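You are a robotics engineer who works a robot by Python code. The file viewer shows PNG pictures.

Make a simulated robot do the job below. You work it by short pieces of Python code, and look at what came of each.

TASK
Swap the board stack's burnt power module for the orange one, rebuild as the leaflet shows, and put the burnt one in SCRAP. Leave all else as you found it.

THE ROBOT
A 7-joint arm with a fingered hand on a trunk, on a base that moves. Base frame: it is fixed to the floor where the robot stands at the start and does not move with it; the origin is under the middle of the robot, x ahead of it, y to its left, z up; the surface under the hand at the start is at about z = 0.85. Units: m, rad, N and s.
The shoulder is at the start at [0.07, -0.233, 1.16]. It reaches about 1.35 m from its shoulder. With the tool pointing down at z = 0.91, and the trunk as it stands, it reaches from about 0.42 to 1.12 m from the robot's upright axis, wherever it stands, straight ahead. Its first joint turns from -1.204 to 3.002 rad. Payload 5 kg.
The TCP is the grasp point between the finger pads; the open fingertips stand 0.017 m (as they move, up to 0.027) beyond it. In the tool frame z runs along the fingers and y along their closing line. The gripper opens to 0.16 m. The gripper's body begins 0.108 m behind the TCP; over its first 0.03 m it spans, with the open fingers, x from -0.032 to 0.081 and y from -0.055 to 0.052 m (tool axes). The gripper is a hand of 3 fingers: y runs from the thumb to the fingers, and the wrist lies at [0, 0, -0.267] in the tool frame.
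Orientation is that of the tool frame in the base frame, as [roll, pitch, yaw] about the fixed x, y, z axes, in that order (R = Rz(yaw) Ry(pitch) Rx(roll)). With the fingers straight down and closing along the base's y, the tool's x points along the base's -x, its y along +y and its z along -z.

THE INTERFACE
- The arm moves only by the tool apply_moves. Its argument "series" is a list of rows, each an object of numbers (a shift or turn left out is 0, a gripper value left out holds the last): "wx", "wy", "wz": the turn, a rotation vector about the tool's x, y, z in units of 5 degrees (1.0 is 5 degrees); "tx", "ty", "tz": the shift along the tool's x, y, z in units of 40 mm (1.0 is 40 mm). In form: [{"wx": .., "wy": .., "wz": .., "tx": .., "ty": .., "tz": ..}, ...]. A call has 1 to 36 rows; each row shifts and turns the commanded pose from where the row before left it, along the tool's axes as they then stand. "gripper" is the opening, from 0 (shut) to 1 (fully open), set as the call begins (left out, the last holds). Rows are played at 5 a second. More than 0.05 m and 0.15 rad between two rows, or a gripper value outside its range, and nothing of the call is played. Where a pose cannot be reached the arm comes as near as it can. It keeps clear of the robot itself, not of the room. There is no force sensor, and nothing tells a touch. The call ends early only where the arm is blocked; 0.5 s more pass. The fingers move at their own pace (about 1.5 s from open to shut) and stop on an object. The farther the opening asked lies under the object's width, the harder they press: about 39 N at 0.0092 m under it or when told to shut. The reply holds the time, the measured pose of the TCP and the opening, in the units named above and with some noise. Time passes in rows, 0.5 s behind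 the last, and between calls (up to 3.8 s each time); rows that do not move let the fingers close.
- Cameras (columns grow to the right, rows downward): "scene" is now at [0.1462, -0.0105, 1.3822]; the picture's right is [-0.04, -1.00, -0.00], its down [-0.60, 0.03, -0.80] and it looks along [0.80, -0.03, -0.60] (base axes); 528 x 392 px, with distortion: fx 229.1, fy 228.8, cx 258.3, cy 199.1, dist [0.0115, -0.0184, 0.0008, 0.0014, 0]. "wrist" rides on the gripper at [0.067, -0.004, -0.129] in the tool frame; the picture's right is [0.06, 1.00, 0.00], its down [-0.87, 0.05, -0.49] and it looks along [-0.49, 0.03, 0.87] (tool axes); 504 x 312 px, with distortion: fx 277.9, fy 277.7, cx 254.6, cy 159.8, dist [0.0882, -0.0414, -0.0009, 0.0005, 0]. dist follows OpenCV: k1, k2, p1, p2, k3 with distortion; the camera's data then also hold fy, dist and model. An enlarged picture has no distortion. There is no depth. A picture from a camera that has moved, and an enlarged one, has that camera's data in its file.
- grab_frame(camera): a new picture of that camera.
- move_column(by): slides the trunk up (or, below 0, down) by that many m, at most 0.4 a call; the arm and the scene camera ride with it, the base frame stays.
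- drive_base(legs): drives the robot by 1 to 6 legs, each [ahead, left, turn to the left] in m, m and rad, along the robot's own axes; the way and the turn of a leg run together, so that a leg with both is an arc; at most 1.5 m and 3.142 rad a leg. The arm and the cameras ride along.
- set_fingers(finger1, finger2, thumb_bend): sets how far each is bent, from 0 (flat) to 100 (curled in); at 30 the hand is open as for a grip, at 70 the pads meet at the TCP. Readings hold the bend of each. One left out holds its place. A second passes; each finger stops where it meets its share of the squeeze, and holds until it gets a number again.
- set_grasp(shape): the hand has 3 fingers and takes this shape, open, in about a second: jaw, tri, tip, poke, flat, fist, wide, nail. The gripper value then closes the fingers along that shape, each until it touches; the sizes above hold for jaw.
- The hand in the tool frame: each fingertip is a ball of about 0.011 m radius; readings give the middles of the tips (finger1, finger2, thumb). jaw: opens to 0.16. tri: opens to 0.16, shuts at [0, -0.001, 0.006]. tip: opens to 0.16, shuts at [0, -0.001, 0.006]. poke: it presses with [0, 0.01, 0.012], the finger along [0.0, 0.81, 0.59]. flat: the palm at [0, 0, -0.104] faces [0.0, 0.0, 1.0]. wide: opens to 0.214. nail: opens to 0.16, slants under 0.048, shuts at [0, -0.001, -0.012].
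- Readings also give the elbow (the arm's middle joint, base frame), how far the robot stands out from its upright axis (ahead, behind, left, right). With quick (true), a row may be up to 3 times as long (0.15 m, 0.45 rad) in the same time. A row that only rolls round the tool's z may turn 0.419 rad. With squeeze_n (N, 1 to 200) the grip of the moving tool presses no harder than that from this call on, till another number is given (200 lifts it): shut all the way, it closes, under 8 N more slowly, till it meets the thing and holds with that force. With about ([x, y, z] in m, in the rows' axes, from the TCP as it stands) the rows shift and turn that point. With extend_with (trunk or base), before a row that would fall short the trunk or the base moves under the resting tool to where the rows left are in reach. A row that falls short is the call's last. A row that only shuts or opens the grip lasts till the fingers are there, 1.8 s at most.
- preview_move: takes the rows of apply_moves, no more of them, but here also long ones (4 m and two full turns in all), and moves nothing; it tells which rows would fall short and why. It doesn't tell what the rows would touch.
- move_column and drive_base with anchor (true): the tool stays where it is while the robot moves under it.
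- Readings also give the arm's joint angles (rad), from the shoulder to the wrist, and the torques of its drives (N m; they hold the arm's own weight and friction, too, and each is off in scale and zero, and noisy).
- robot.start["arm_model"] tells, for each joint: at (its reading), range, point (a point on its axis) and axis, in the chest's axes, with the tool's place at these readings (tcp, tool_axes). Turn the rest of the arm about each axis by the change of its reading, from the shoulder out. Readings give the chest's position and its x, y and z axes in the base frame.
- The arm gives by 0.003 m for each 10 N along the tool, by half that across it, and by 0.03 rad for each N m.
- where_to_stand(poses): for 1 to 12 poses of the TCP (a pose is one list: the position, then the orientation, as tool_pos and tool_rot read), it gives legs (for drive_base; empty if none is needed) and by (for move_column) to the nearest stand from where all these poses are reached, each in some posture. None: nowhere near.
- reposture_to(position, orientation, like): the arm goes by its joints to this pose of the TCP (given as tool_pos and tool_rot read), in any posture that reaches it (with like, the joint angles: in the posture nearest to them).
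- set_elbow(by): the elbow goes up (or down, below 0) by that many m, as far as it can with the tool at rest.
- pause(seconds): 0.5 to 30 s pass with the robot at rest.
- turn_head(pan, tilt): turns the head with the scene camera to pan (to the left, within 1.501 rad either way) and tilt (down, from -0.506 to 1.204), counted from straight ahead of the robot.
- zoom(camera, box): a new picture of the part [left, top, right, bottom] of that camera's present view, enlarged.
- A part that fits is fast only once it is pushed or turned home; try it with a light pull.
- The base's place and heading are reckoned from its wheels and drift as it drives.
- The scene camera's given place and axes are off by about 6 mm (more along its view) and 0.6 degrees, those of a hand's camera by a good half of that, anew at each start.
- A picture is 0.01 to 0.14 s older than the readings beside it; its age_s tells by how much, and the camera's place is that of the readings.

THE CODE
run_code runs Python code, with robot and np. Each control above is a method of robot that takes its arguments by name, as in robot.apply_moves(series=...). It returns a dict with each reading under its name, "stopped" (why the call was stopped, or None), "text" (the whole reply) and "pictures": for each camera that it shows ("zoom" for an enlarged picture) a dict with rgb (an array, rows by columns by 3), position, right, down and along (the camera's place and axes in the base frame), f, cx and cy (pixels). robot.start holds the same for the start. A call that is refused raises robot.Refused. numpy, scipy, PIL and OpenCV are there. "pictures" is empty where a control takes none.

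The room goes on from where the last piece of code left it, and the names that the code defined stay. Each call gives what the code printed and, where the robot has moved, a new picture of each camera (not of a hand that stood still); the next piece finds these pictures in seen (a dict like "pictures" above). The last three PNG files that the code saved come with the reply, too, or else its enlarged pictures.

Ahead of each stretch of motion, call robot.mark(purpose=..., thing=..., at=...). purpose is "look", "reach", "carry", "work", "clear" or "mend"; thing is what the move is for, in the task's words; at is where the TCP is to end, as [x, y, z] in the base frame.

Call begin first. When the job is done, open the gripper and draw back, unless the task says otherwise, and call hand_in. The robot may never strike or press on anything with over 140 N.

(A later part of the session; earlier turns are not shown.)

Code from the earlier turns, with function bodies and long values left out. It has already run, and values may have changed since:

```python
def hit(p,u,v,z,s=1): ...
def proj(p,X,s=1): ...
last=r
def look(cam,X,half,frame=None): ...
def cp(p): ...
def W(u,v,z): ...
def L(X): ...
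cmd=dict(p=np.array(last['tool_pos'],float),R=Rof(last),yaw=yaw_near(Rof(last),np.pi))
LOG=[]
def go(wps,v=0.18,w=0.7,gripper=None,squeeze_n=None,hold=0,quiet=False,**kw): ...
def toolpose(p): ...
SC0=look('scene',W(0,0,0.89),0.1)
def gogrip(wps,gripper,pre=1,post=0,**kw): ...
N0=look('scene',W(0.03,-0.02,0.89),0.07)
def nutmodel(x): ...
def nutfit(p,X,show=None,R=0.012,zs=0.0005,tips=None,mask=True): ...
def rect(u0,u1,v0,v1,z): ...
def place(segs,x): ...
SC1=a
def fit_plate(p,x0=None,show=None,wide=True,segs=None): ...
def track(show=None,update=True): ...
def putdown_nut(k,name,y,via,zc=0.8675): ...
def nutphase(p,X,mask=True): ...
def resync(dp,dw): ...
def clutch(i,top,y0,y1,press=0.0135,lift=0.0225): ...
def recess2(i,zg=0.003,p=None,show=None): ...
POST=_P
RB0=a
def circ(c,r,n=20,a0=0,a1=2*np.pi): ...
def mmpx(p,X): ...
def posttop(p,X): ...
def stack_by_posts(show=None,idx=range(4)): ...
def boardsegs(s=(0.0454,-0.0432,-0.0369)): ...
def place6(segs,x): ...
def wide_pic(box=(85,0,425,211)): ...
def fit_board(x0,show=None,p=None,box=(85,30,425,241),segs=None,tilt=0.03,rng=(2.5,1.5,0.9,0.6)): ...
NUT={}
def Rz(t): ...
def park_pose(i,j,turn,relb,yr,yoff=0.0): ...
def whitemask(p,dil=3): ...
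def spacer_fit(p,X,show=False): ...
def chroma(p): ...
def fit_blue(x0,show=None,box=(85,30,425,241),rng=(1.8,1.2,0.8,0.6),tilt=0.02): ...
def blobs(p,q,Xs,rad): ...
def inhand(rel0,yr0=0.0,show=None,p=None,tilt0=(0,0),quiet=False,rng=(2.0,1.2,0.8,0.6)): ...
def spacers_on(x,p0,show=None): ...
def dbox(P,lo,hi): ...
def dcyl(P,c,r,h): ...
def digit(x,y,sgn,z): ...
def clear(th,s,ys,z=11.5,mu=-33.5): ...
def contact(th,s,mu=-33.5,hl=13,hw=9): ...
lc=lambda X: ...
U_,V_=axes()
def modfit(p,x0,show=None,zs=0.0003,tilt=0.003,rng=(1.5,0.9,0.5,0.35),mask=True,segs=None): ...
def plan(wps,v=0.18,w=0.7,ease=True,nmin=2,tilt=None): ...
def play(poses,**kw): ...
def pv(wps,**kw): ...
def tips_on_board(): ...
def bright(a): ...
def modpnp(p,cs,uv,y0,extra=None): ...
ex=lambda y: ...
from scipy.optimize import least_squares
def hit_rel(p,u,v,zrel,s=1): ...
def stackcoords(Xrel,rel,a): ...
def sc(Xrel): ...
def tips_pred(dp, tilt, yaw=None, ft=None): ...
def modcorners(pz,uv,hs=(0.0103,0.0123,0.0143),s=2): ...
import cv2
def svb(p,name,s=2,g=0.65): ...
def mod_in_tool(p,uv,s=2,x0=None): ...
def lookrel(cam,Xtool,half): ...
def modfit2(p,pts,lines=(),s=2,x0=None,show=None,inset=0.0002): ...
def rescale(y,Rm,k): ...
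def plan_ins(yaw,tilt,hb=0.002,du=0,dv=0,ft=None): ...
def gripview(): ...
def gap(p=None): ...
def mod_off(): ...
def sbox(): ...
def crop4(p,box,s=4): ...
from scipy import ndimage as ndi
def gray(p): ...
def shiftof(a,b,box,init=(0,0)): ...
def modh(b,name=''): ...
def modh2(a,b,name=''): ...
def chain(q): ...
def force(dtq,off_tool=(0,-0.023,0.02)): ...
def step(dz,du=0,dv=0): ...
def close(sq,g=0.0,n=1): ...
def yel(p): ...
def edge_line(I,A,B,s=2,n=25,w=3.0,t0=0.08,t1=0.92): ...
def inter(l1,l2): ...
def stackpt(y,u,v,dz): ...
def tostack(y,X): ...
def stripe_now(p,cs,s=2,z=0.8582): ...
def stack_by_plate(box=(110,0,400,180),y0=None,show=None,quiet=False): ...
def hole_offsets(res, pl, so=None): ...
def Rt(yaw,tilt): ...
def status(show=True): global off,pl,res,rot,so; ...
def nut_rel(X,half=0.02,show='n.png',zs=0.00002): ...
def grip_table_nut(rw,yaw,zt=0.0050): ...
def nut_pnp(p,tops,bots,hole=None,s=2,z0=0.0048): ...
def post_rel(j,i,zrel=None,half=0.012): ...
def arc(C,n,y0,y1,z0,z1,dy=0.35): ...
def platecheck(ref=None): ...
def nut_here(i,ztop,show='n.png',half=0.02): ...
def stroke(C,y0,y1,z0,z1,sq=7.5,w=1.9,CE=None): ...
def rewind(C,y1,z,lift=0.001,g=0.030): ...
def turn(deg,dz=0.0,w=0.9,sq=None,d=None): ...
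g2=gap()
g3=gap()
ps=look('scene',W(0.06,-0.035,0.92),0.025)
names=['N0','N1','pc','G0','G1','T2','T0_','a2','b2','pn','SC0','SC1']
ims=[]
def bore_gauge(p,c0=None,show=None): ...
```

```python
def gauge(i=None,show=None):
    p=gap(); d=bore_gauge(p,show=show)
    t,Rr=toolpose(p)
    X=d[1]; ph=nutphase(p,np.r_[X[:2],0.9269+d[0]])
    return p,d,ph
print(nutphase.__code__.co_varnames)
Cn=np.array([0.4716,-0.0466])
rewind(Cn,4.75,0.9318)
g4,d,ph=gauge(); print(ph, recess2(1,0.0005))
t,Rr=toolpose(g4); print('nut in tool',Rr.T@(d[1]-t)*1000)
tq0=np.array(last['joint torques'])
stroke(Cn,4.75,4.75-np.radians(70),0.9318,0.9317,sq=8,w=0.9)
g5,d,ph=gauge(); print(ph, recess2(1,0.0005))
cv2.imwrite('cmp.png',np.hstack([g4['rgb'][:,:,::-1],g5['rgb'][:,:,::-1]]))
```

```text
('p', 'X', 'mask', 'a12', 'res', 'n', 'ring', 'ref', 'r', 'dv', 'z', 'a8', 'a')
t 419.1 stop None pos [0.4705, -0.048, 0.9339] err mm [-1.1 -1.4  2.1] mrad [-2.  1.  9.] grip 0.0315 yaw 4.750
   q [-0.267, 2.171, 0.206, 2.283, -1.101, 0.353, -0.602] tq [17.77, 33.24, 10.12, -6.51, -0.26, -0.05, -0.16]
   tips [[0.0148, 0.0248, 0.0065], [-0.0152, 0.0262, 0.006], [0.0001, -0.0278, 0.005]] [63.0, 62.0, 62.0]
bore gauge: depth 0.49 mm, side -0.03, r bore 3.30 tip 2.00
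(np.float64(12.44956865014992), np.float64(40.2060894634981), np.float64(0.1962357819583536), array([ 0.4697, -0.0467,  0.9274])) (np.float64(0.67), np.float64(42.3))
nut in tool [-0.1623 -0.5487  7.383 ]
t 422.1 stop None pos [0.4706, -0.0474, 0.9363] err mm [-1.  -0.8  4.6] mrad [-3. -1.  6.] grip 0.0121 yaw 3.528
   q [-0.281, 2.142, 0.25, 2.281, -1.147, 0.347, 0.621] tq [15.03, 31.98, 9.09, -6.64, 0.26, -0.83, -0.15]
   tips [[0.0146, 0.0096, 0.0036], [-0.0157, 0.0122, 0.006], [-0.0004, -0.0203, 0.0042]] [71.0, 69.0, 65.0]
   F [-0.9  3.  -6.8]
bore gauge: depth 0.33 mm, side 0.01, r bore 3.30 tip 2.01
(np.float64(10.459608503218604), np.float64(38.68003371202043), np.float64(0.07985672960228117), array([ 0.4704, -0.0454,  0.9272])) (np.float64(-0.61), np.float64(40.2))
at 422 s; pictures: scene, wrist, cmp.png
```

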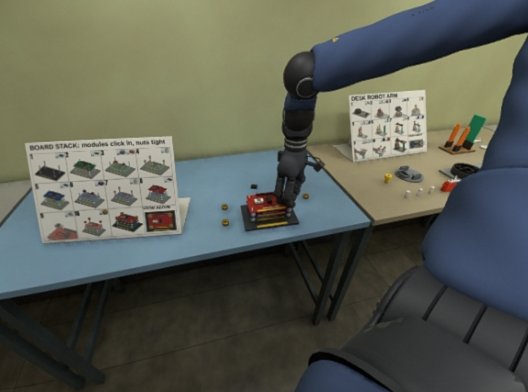

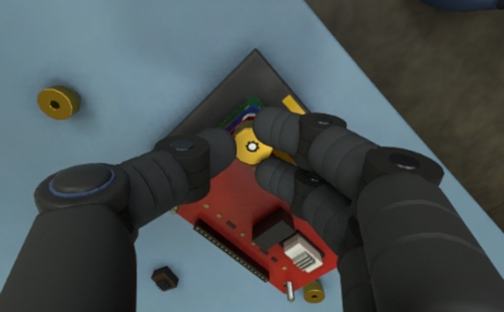

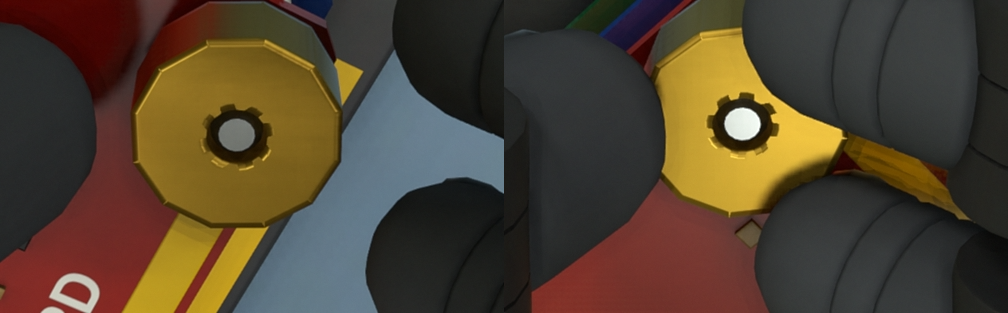

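```python
r=gogrip([(np.r_[Cn,0.9312],cmd['yaw']+0.2,0.1,0),(np.r_[Cn,0.9302],cmd['yaw']+0.45,0.1,0)],gripper=0.030/0.16,squeeze_n=30,v=0.1,w=1.2)
g6,d,ph=gauge(); print(recess2(1,0.0005))
t,Rr=toolpose(g6); print('nut in tool',Rr.T@(d[1]-t)*1000)
s0_=platecheck()
tq0=np.array(last['joint torques'])
r=close(15)
turn(12,w=0.5)
g7,d,ph=gauge(); print(recess2(1,0.0005))
turn(12,w=0.5)
g8,d,ph=gauge(); print(recess2(1,0.0005))
s1_=platecheck()
cv2.imwrite('cmp.png',np.hstack([g7['rgb'][:,:,::-1],g8['rgb'][:,:,::-1]]))
```

```text
t 424.1 stop None pos [0.4725, -0.0472, 0.9327] err mm [ 0.9 -0.6  2.5] mrad [-6. -5.  6.] grip 0.0308 yaw 3.978
   q [-0.283, 2.147, 0.239, 2.283, -1.133, 0.34, 0.173] tq [17.58, 33.97, 10.93, -6.63, -0.08, -0.02, -0.15]
   tips [[0.0148, 0.0266, 0.0063], [-0.0148, 0.0261, 0.0059], [0.0002, -0.0271, 0.0055]] [62.0, 62.0, 62.0]
bore gauge: depth 0.43 mm, side -0.01, r bore 3.29 tip 2.01
(np.float64(0.48), np.float64(40.0))
nut in tool [0.3847 0.4957 5.8692]
plate px: front-left [-1.4   0.48] front-right [-2.12  0.37] stripe end [-2.05  0.53] (2.5 px/mm right, 1.5 px/mm toward me)
t 425.8 stop None pos [0.4725, -0.047, 0.9323] err mm [ 0.9 -0.4  2.1] mrad [-4. -1.  1.] grip 0.0135 yaw 3.978
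   q [-0.283, 2.147, 0.239, 2.285, -1.133, 0.339, 0.178] tq [18.69, 33.31, 11.15, -6.66, -0.2, -0.22, -0.2]
   tips [[0.0148, 0.0128, 0.0064], [-0.0148, 0.0118, 0.0061], [-0.0004, -0.02, 0.0044]] [69.0, 69.0, 65.0]
t 427.0 stop None pos [0.4723, -0.0473, 0.9323] err mm [ 0.7 -0.7  2.1] mrad [-3. -1.  5.] grip 0.0132 yaw 3.769
   q [-0.284, 2.14, 0.244, 2.283, -1.14, 0.339, 0.382] tq [17.73, 33.52, 10.58, -7.33, -0.57, -0.15, -0.14]
   tips [[0.0147, 0.0114, 0.0053], [-0.0148, 0.0128, 0.0061], [-0.0004, -0.02, 0.0044]] [70.0, 69.0, 65.0]
   F [1.4 0.3 0.3] tq7 -0.14
bore gauge: depth 0.33 mm, side 0.01, r bore 3.28 tip 2.01
(np.float64(-0.4), np.float64(39.9))
t 428.2 stop None pos [0.472, -0.0475, 0.9329] err mm [ 0.4 -0.9  2.7] mrad [-2. -3. 12.] grip 0.0128 yaw 3.559
   q [-0.284, 2.135, 0.25, 2.283, -1.148, 0.34, 0.581] tq [17.17, 34.14, 11.1, -7.27, 0.31, -0.4, -0.05]
   tips [[0.0156, 0.0112, 0.0063], [-0.0148, 0.0128, 0.0061], [-0.0004, -0.02, 0.0044]] [70.0, 69.0, 65.0]
   F [-0.8  1.6 -1.3] tq7 -0.05
bore gauge: depth 0.32 mm, side 0.01, r bore 3.31 tip 2.03
(np.float64(-0.54), np.float64(33.3))
plate px: front-left [-1.43  0.36] front-right [-2.05  0.24] stripe end [-1.93  0.38] (2.5 px/mm right, 1.5 px/mm toward me)
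at 428 s; pictures: scene, wrist, cmp.png
```

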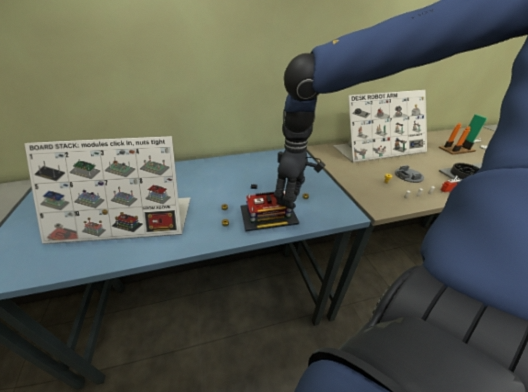

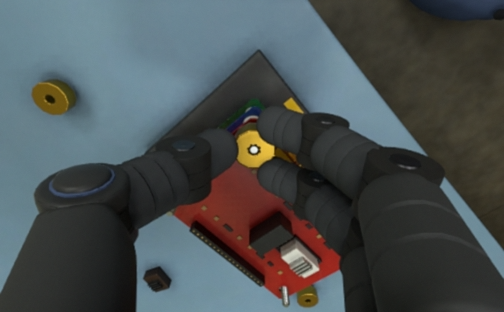

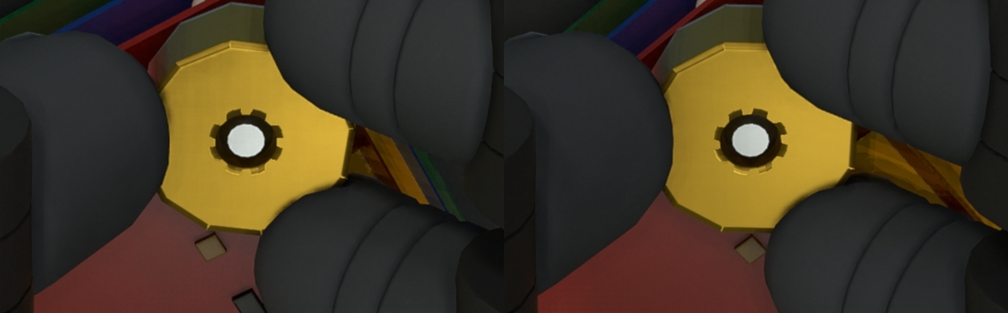

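```python
turn(15,w=0.5)
g9,d,ph=gauge(); print(recess2(1,0.0005))
s1_=platecheck()
cv2.imwrite('cmp.png',np.hstack([g8['rgb'][:,:,::-1],g9['rgb'][:,:,::-1]]))
```

```text
t 429.3 stop None pos [0.4708, -0.0474, 0.9333] err mm [-0.8 -0.8  3.1] mrad [ 1.  0. 12.] grip 0.0126 yaw 3.298
   q [-0.288, 2.128, 0.258, 2.281, -1.157, 0.34, 0.843] tq [16.83, 35.64, 11.18, -7.25, 0.72, -0.43, -0.11]
   tips [[0.0156, 0.0112, 0.0063], [-0.0151, 0.014, 0.0063], [-0.0004, -0.02, 0.0044]] [70.0, 69.0, 65.0]
   F [-1.8  1.9 -1.5] tq7 -0.11
bore gauge: depth 0.28 mm, side 0.01, r bore 3.29 tip 2.00
(np.float64(-0.47), np.float64(67.8))
plate px: front-left [-1.5  0.5] front-right [-2.19  0.4 ] stripe end [-1.97  0.54] (2.5 px/mm right, 1.5 px/mm toward me)
at 429 s; pictures: scene, wrist, cmp.png
```

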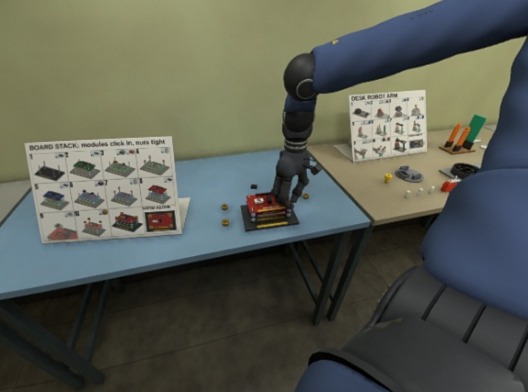

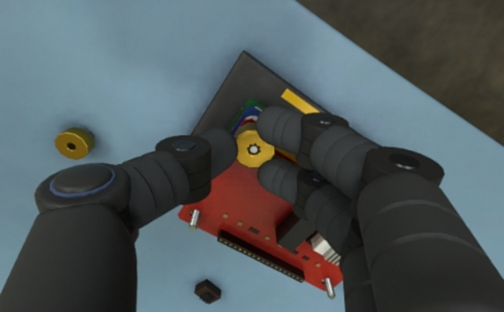

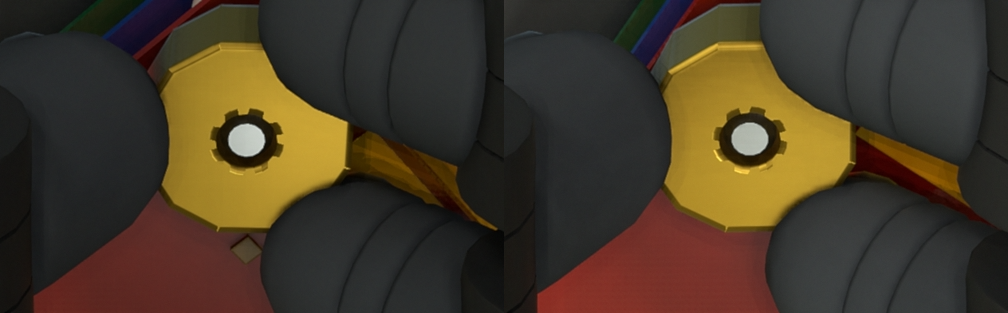

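```python
p0=cmd['p'].copy(); y0=cmd['yaw']; n=NUT[2]
robot.mark(purpose='reach',thing='gold nut (back right)',at=[float(n[0]),float(n[1]),0.8695])
wps=[(np.r_[p0[:2],0.950],y0,0.08,0),(np.r_[0.8*p0[:2]+0.2*n[:2],0.962],y0+0.2,0.15,0),(np.r_[0.1*p0[:2]+0.9*n[:2],0.945],4.1,0.15,0),(np.r_[n[:2],0.893],4.4,0.12,0)]
r=gogrip(wps,gripper=0.030/0.16,squeeze_n=30,v=0.15,w=1.0)
rw,p_=nut_rel(NUT[2])
ps=look('scene',W(0,0,0.915),0.06); svb(ps,'s1.png',2,g=0.8); PSR=ps
print(SC0['f'],SC1['f'],N0['f'],RB0['f'],ps['f'])
svb(RB0,'s0.png',2,g=0.8)
```

```text
t 432.6 stop None pos [0.5327, -0.1782, 0.8955] err mm [ 1.5 -0.2  2.5] mrad [-3. -3. -1.] grip 0.0316 yaw 4.400
   q [-0.291, 2.117, 0.049, 2.016, -1.089, 0.342, -0.559] tq [19.64, 38.35, 11.87, -6.51, -0.29, -0.13, -0.2]
   tips [[0.0149, 0.0264, 0.0058], [-0.0147, 0.0251, 0.0067], [0.0001, -0.0278, 0.0035]] [62.0, 63.0, 62.0]
nut-tool mm [  0.63   0.22 -31.52] in tool [-0.49 -0.52 31.52] fit 0.51 80
1510.0 1782.9 2122.6 2482.5 2468.5
at 433 s; pictures: scene, wrist, n.png, s1.png, s0.png
```

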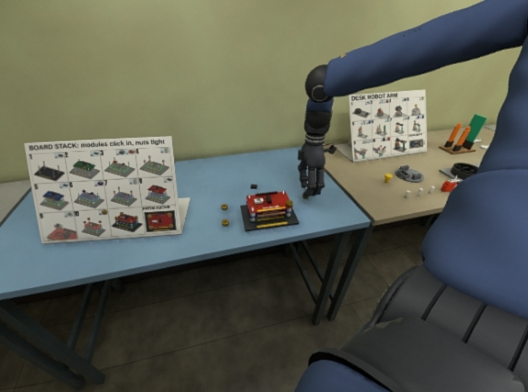

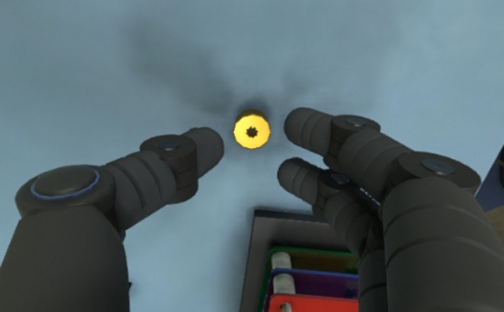

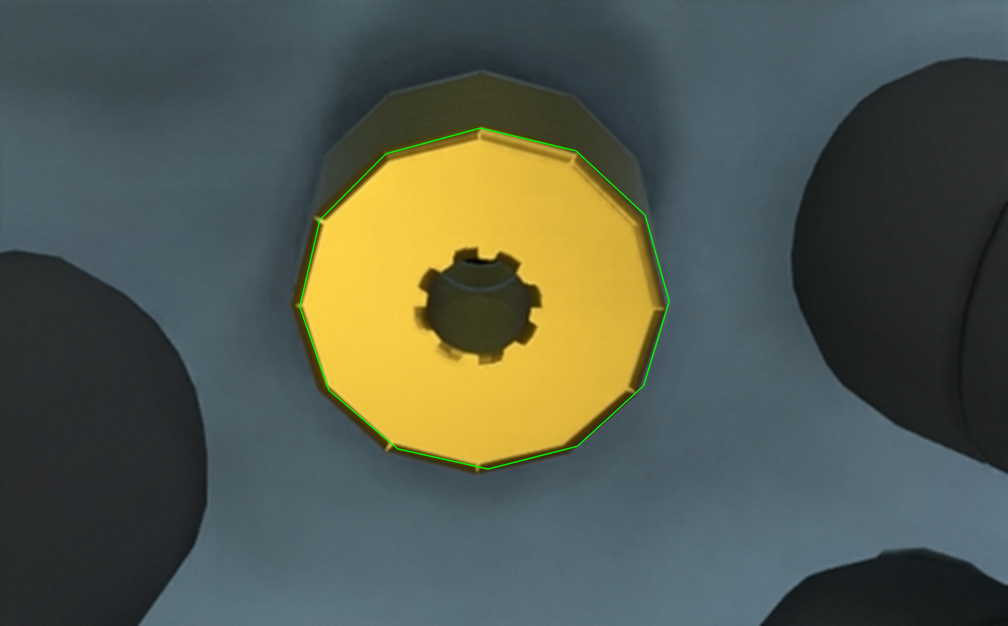

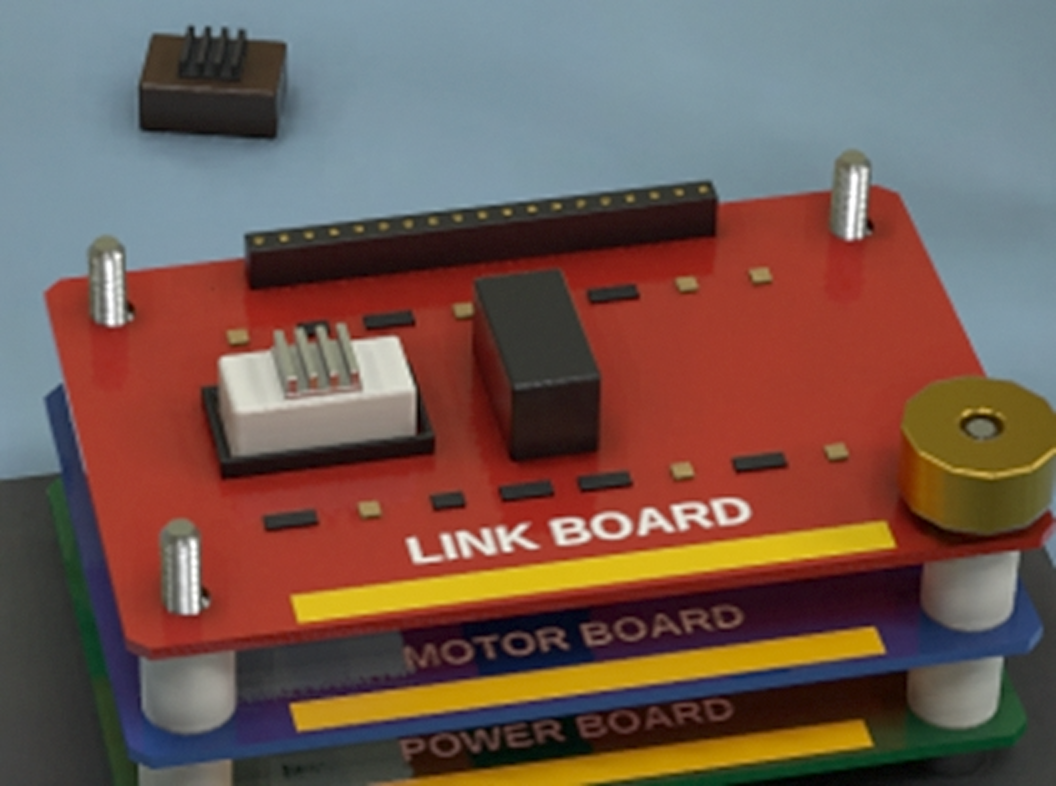

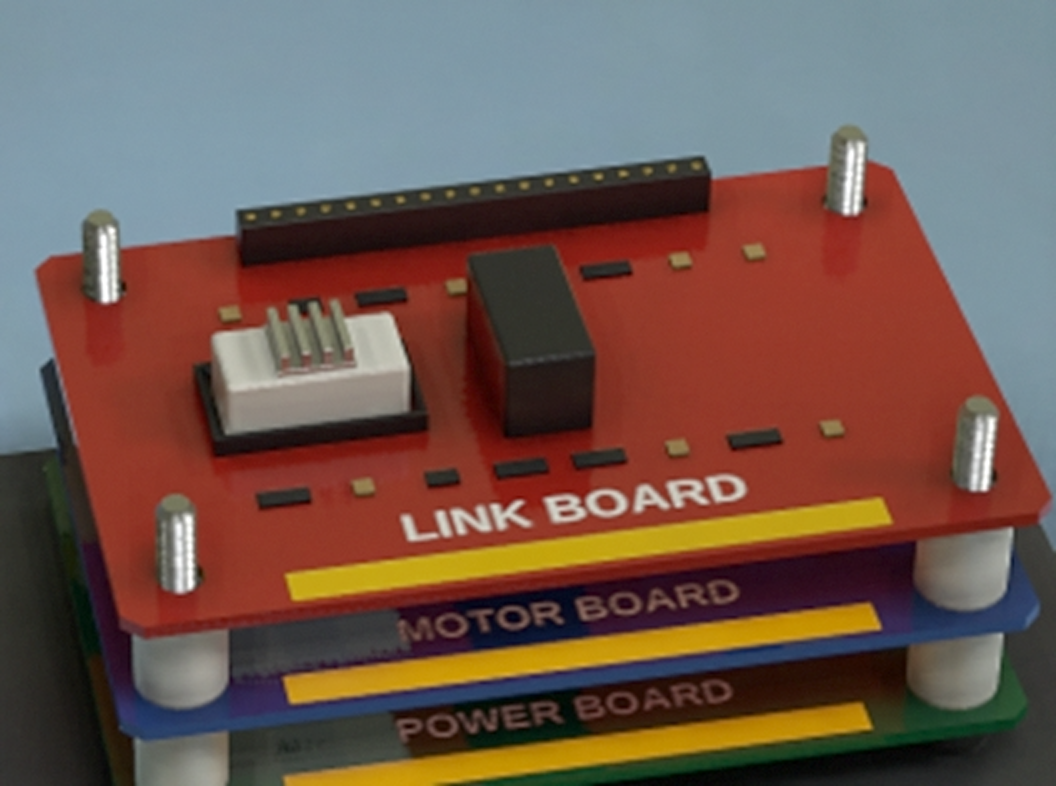

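```python
import inspect
s=robot.grab_frame(camera='scene')['pictures']['scene']; svb(s,'s.png',2,0.9)
w=robot.grab_frame(camera='wrist')['pictures']['wrist']; svb(w,'w.png',2,0.9)
print(last['joint angles'],last['bend'],last['fingertips'])
```

```text
[-0.291, 2.117, 0.049, 2.016, -1.089, 0.342, -0.559] [62.0, 63.0, 62.0] [[0.0149, 0.0264, 0.0058], [-0.0147, 0.0251, 0.0067], [0.0001, -0.0278, 0.0035]]
at 433 s; pictures: s.png, w.png
```

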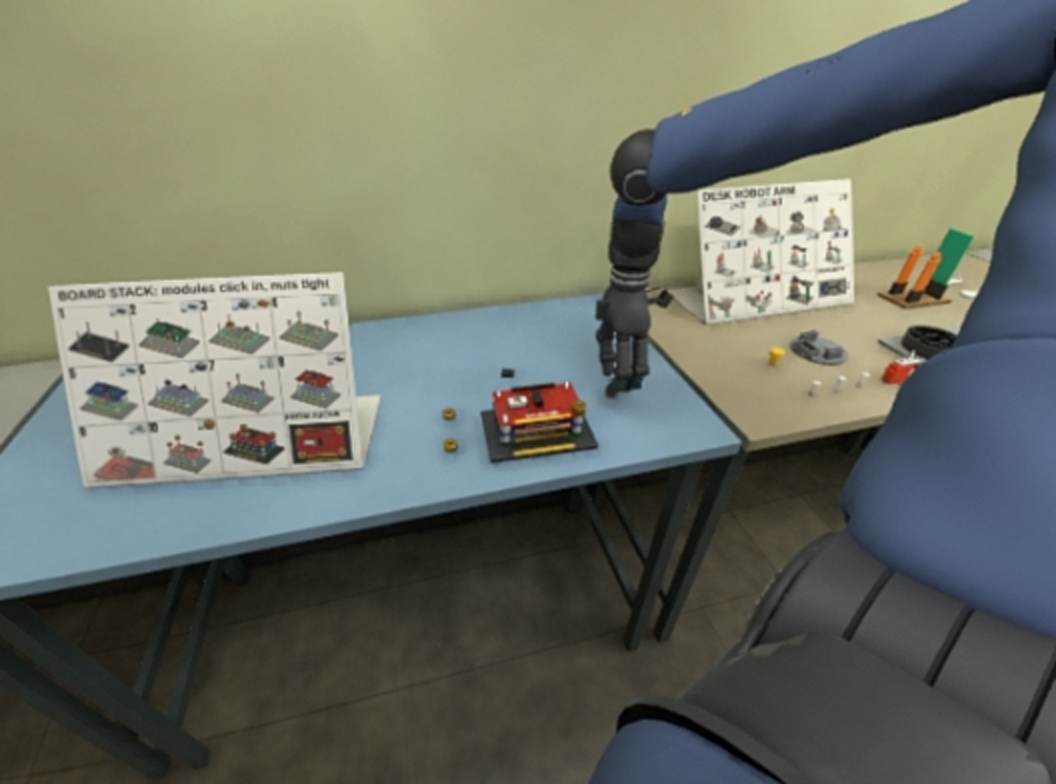

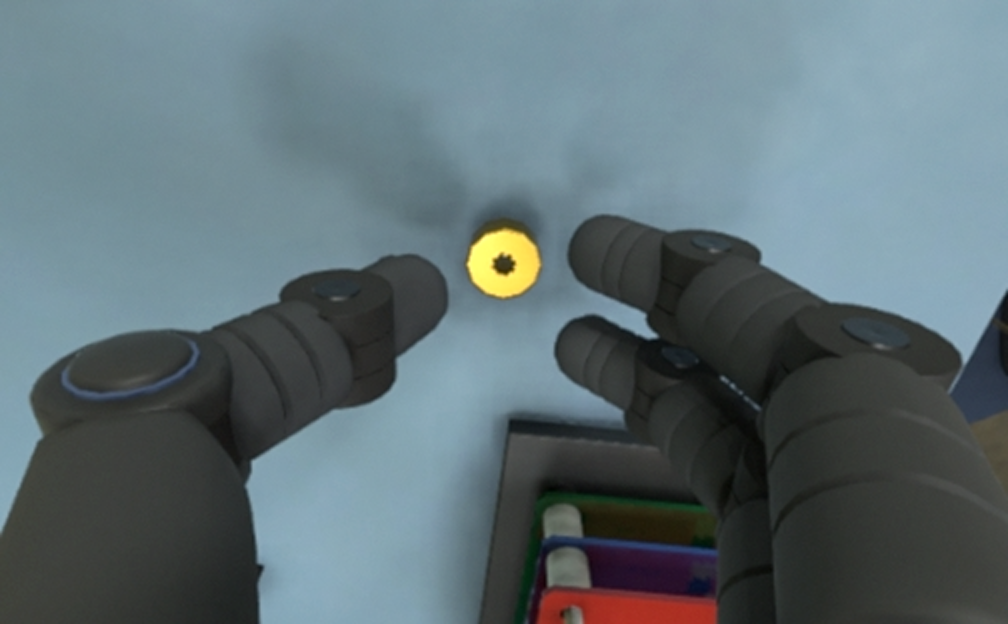

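```python
robot.mark(purpose='reach',thing='back-right nut',at=[0.5318,-0.1778,0.8665])
pt=grip_table_nut(rw,4.4)
print(pt)
p=gap(); svb(p,'g.png',2)
```

```text
t 433.7 stop None pos [0.5329, -0.18, 0.8694] err mm [ 0.4 -2.   2.9] mrad [-3. -3. -2.] grip 0.0316 yaw 4.400
   q [-0.335, 2.101, 0.051, 2.016, -1.063, 0.304, -0.552] tq [19.48, 38.52, 11.88, -6.12, -0.13, -0.13, -0.19]
   tips [[0.0149, 0.0264, 0.0058], [-0.0147, 0.0251, 0.0067], [0.0001, -0.0278, 0.0035]] [62.0, 63.0, 62.0]
t 435.0 stop None pos [0.533, -0.1801, 0.8692] err mm [ 0.5 -2.1  2.7] mrad [-1. -3. -2.] grip 0.0108 yaw 4.400
   q [-0.335, 2.101, 0.051, 2.016, -1.063, 0.304, -0.552] tq [19.58, 39.06, 12.11, -5.88, -0.19, -0.09, -0.2]
   tips [[0.0149, 0.0157, 0.0065], [-0.0153, 0.0152, 0.0069], [-0.0003, -0.0193, 0.0049]] [67.0, 67.0, 67.0]
[ 0.5325 -0.178   0.8665]
at 435 s; pictures: scene, wrist, g.png
```

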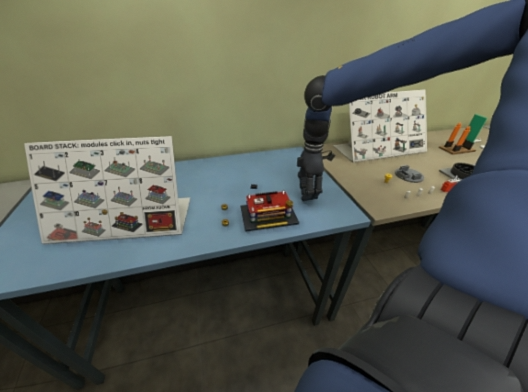

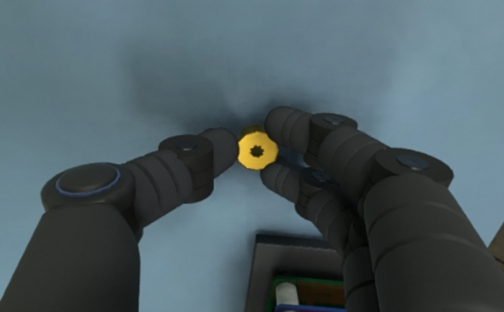

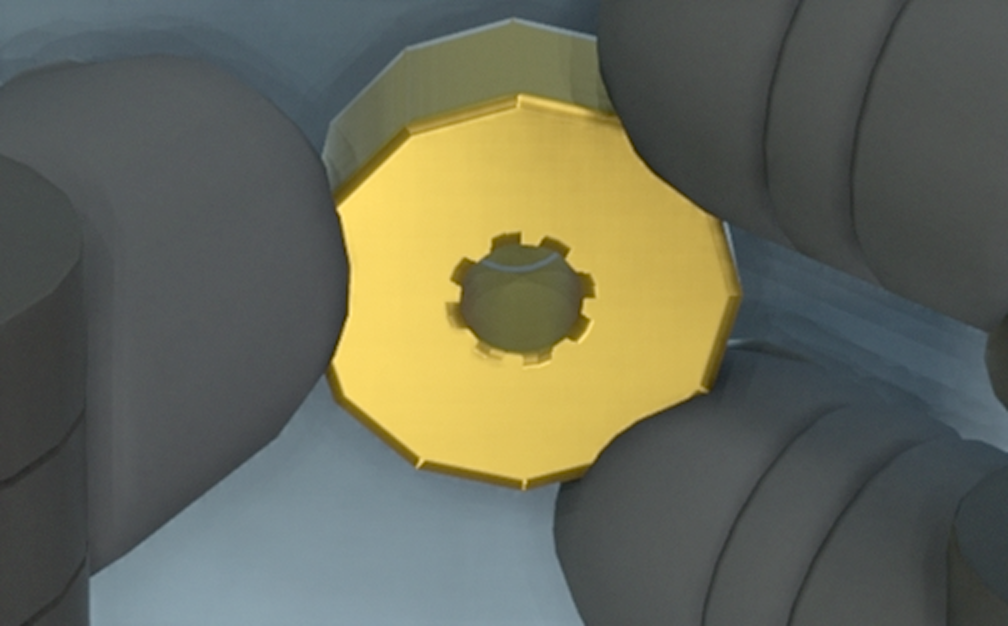

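```python
p=gap()
X=np.r_[np.array(last['tool_pos'])[:2]+[0.001,0],0.8652]
relw,pn=nut_rel(X)
t,Rr=toolpose(p)
uv=np.array([521,297])/2
Xh=hit(cp(p),uv[0],uv[1],0.8652); print((Rr.T@(Xh-t)*1000).round(2))
print(nut_pnp(p,[(519,96),(410,130),(741,296),(710,392),(524,489),(418,467)],[(513,18),(405,48)],hole=np.array([521,297])))
```

```text
nut-tool mm [-1.92  1.15 -4.43] in tool [-0.51  2.18  4.42] fit 0.47 46
[0.09 2.06 4.42]
nut top in tool [-2.56  2.33  8.9 ] bottom [-3.77  1.89 23.85] tilt deg [ 1.7 -4.6] res 4.6
(array([-0.0026,  0.0023,  0.0089]), array([-0.0038,  0.0019,  0.0238]))
at 435 s; pictures: n.png
```

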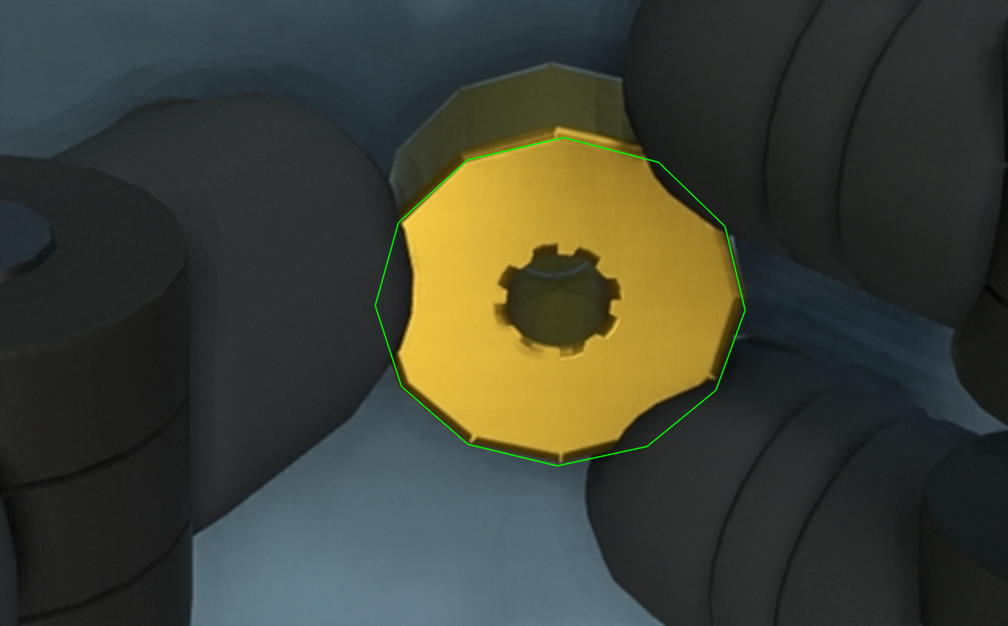

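```python
NN=np.array([0.0,0.0021,0.0044])
yaw=5.22
ph=np.r_[np.array(POST[2])[:2]-(Rt(yaw,0)@np.r_[NN[:2],0])[:2],0.952]
robot.mark(purpose='carry',thing='back-right nut',at=[float(ph[0]),float(ph[1]),0.934])
r=go([(pt+[0,0,0.012],4.4,0.06,0),(np.r_[pt[0],pt[1]+0.01,0.935],4.65,0.16,0),(np.r_[0.534,-0.135,0.962],4.95,0.16,0),(ph+[0,-0.01,0.006],5.2,0.12,0),(ph,yaw,0.05,0)],v=0.16)
p=gap(); svb(p,'g.png',2)
w=robot.grab_frame(camera='wrist')['pictures']['wrist']; svb(w,'w.png',2,0.8)
```

```text
t 437.7 stop None pos [0.5385, -0.0721, 0.9534] err mm [ 0.4 -1.4  1.4] mrad [ 3. -4.  3.] grip 0.0115 yaw 5.220
   q [-0.321, 2.274, 0.176, 2.121, -1.012, 0.433, -1.15] tq [21.05, 32.63, 10.99, -8.69, -0.11, 0.0, -0.19]
   tips [[0.0153, 0.0151, 0.0062], [-0.0153, 0.0152, 0.0069], [-0.0003, -0.0193, 0.0049]] [68.0, 67.0, 67.0]
at 438 s; pictures: scene, wrist, g.png, w.png
```

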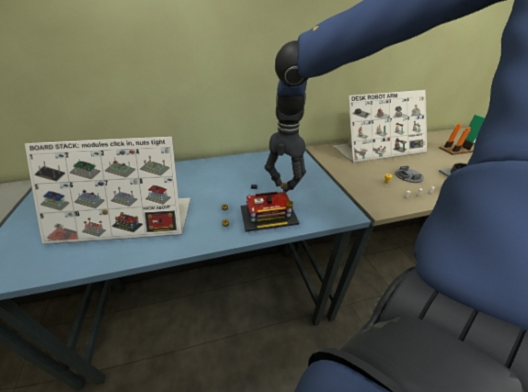

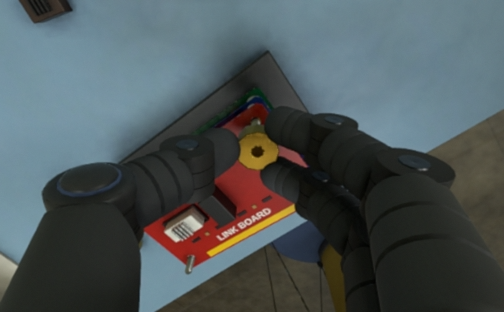

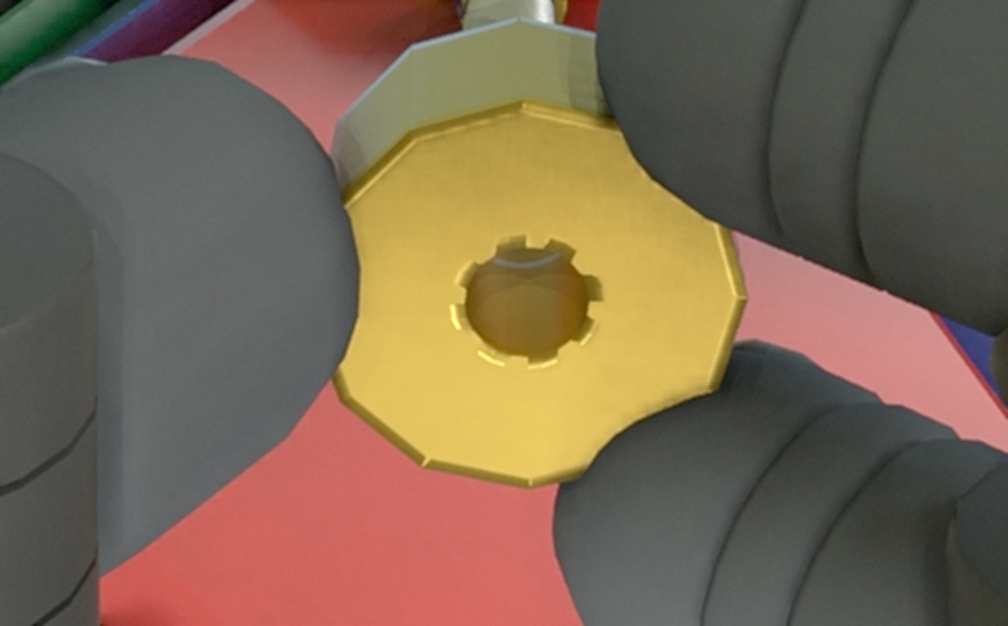

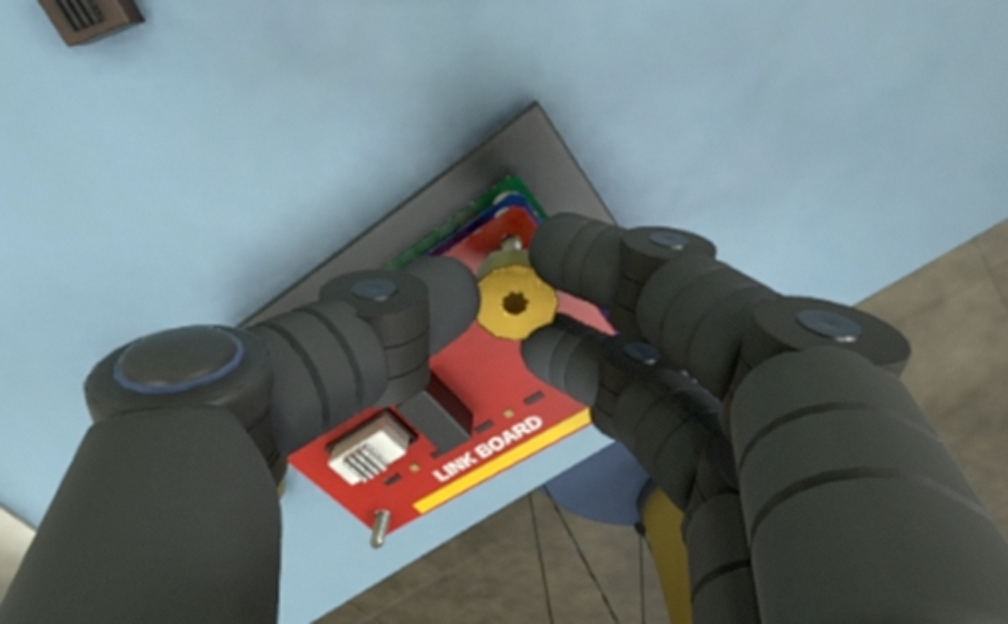

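```python
rel=post_rel(0,2); t,Rr=toolpose(p)
print('post-tool world',(rel*1000).round(2),'in tool',(Rr.T@rel*1000).round(2))
pz=look('wrist',POST[2]+[0,0,-0.008],0.014); svb(pz,'z.png',2)
im=cv2.imread('z.png')
t,Rr=toolpose(pz); q=cp(pz)
for z in (0,-0.0143):
    P=np.array([np.array(proj(q,t+rel+[0.002*np.cos(a),0.002*np.sin(a),z],2)).ravel()[:2] for a in np.linspace(0,6.284,40)])
    cv2.polylines(im,[(P*8).astype(np.int32)],True,(0,255,0),1,cv2.LINE_AA,3)
cv2.imwrite('z.png',im)
Xh=hit(cp(p),527/2,299/2,t[2]-0.0044); print('nut hole in tool',(Rr.T@(Xh-t)*1000).round(2))
print(nut_pnp(p,[(523,102),(414,136),(746,298),(716,393),(529,488),(424,467)],[(520,17),(412,46)],hole=np.array([527,299])))
```

```text
post-tool world [ -0.17  -3.52 -26.99] in tool [ 2.95  1.91 26.99]
nut hole in tool [-0.    2.39  4.4 ]
nut top in tool [-2.89  2.65  9.25] bottom [-3.65  2.35 24.23] tilt deg [ 1.1 -2.9] res 4.6
(array([-0.0029,  0.0026,  0.0092]), array([-0.0036,  0.0024,  0.0242]))
at 438 s; pictures: post.png, z.png
```

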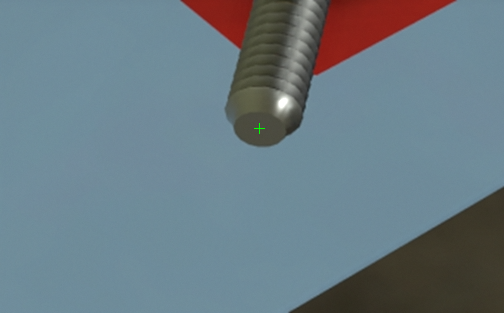

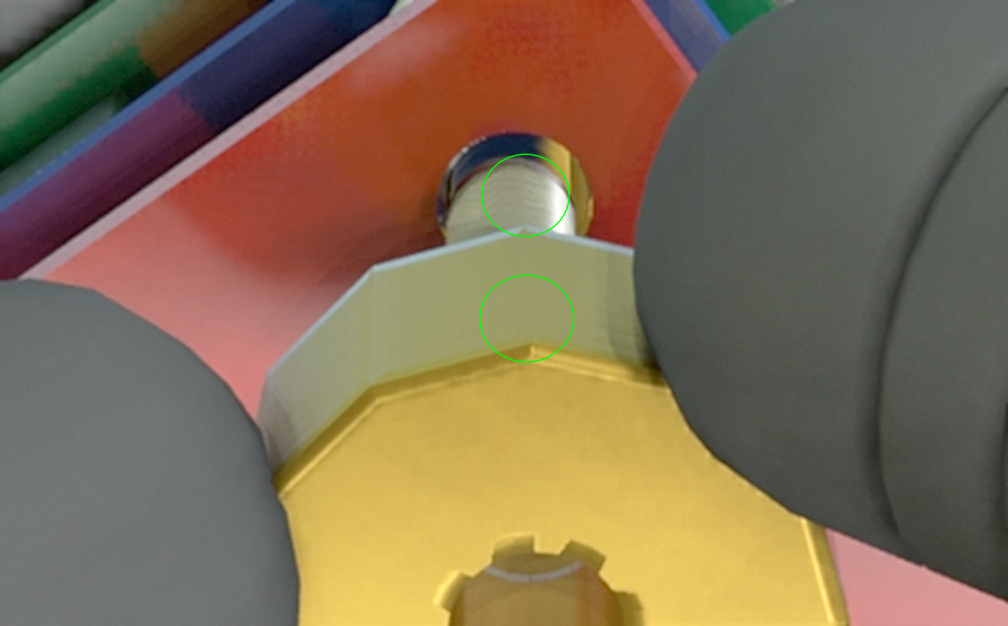

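```python
t,Rr=toolpose(pz); q=cp(pz)
for uv in ((515.5,204),(512,215)):
    X=hit(q,uv[0]/2,uv[1]/2,0.9126); print('in tool',(Rr.T@(X-t)*1000).round(2),'world',X, t)
print(POST[2])
im=cv2.imread('z.png')
svb(pz,'z.png',2); im=cv2.imread('z.png')
X=hit(q,513/2,209/2,0.9126)
for r_,z in ((0.003,0),(0.0036,0),(0.003,0.003)):
    P=np.array([np.array(proj(q,X+[r_*np.cos(a),r_*np.sin(a),z],2)).ravel()[:2] for a in np.linspace(0,6.284,40)])
    cv2.polylines(im,[(P*8).astype(np.int32)],True,(0,255,0),1,cv2.LINE_AA,3)
cv2.imwrite('z.png',cv2.resize(im[80:330,350:700],None,fx=3,fy=3,interpolation=cv2.INTER_CUBIC))
```

```text
in tool [ 2.44  1.55 41.29] world [ 0.5373 -0.0742  0.9126] [ 0.5374 -0.0713  0.9539]
in tool [ 1.9   1.42 41.29] world [ 0.5371 -0.0737  0.9126] [ 0.5374 -0.0713  0.9539]
[ 0.5363 -0.0717  0.9269]
at 438 s; pictures: z.png
```

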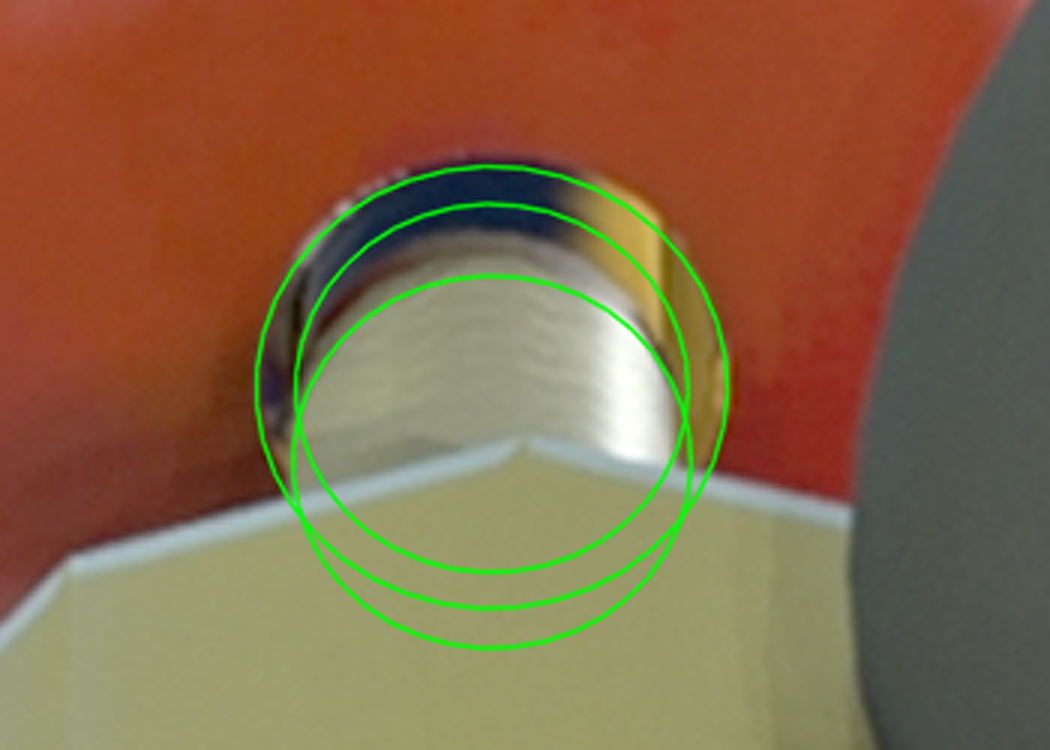

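```python
d=cmd['R']@np.array([0.0024,-0.00075,0])
r=go([(cmd['p']+d+[0,0,-0.003],5.22,0.03,0),(cmd['p']+d+[0,0,-0.0065],5.22,0.02,0)],v=0.03)
tq0=np.array(last['joint torques'])
pz=look('wrist',POST[2]+[0,0,-0.008],0.014); svb(pz,'z.png',2)
t,Rr=toolpose(pz); print(t)
rel=post_rel(0,2); print('post-tool world',(rel*1000).round(2),'in tool',(Rr.T@rel*1000).round(2))
```

```text
t 438.5 stop None pos [0.5406, -0.0726, 0.9495] err mm [ 0.6 -0.2  4. ] mrad [ 3. -4.  3.] grip 0.0115 yaw 5.220
   q [-0.335, 2.272, 0.175, 2.115, -1.005, 0.426, -1.152] tq [21.92, 32.48, 10.79, -8.09, -0.12, -0.16, -0.18]
   tips [[0.0153, 0.0151, 0.0062], [-0.0153, 0.0152, 0.0069], [-0.0003, -0.0193, 0.0049]] [68.0, 67.0, 67.0]
[ 0.5395 -0.0724  0.9479]
post-tool world [ -3.08  -1.83 -21.02] in tool [ 0.1   3.58 21.02]
at 439 s; pictures: scene, wrist, z.png, post.png
```

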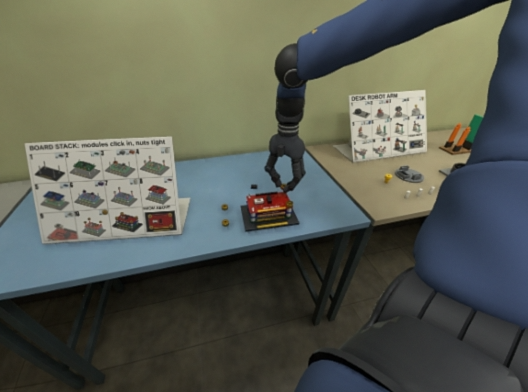

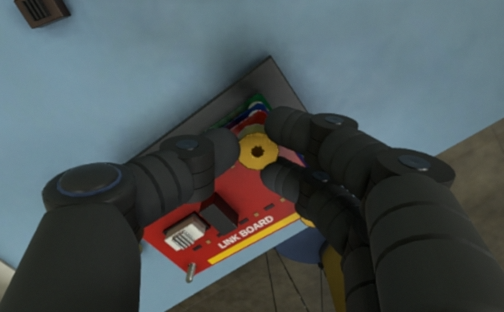

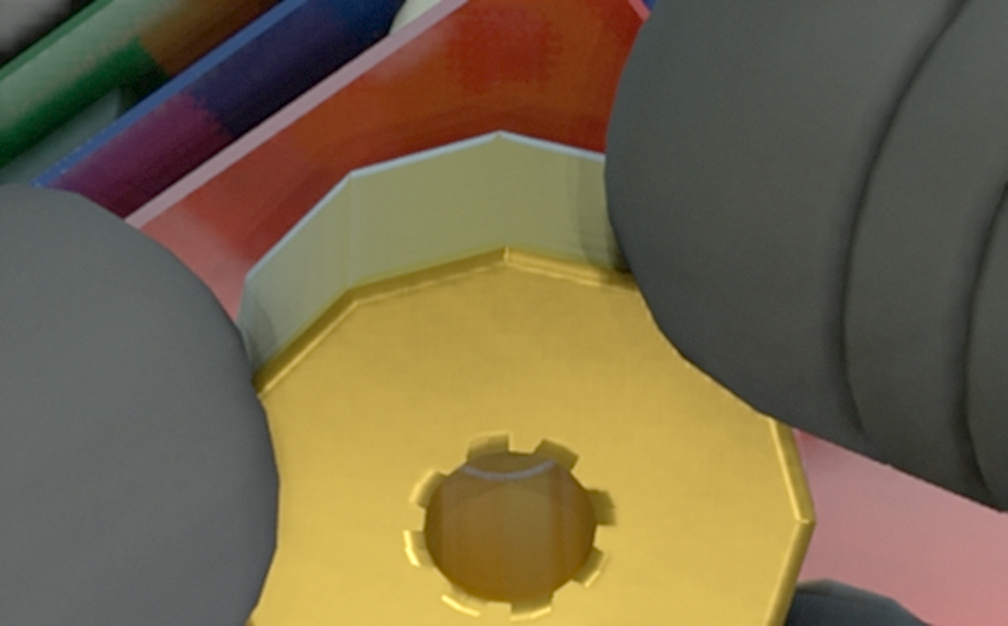

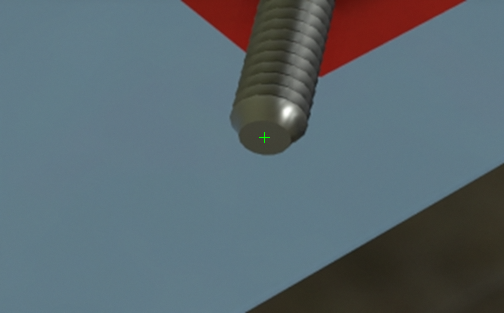

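```python
def fk(r):
    q=np.array(r['joint angles']); ch,tc=chain(q); C=np.array(r['chest axes']).T
    return C@tc
print(LOG[-1].keys())
a,b=LOG[-2],LOG[-1]
dw=fk(b)-fk(a); print('dFK world',(dw*1000).round(2),'chest',a['chest position'] if 'chest position' in a else a.get('chest'),b.get('chest position',b.get('chest')))
print('in tool',(cmd['R'].T@dw*1000).round(2))
for zr in (-0.0210,-0.0218,-0.0226):
    rel=post_rel(0,2,zrel=zr); print(zr,'in tool',(cmd['R'].T@rel*1000).round(2))
```

```text
dict_keys(['stopped', 't', 'tool_pos', 'tool_rot', 'grip_width', 'shape', 'bend', 'fingertips', 'joint angles', 'joint torques', 'elbow', "joints allow a turn about the tool's z of", 'trunk travel left (down, up)', 'robot x, y, heading', 'stands out', 'chest position', 'chest axes', 'head pan, tilt'])
dFK world [ 2.46 -1.62 -6.83] chest [-0.0825, 0.3808, 1.1599] [-0.0823, 0.3809, 1.1599]
in tool [ 2.61 -1.36  6.83]
-0.021 in tool [ 0.13  3.58 21.  ]
-0.0218 in tool [-0.93  3.37 21.8 ]
-0.0226 in tool [-2.    3.15 22.6 ]
at 439 s; pictures: post.png
```

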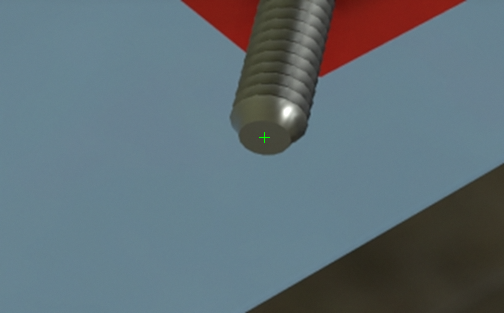

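```python
d=cmd['R']@np.array([0.0,0.0004,0])
r=go([(cmd['p']+d+[0,0,-0.0055],5.22,0.02,0)],v=0.02)
print('F',force(np.array(last['joint torques'])-tq0,(0,0,0.01)).round(1))
p=gap(); svb(p,'g.png',2)
```

```text
t 439.6 stop None pos [0.5403, -0.0739, 0.945] err mm [ 0.7 -1.3  5. ] mrad [ 3. -4.  3.] grip 0.0115 yaw 5.220
   q [-0.34, 2.271, 0.173, 2.117, -1.002, 0.419, -1.152] tq [19.25, 30.88, 8.66, -6.63, -0.24, 0.22, -0.22]
   tips [[0.0153, 0.0151, 0.0062], [-0.0153, 0.0152, 0.0069], [-0.0003, -0.0182, 0.0055]] [68.0, 68.0, 66.0]
F [ 0.  -1.3 -4.9]
at 440 s; pictures: scene, wrist, g.png
```

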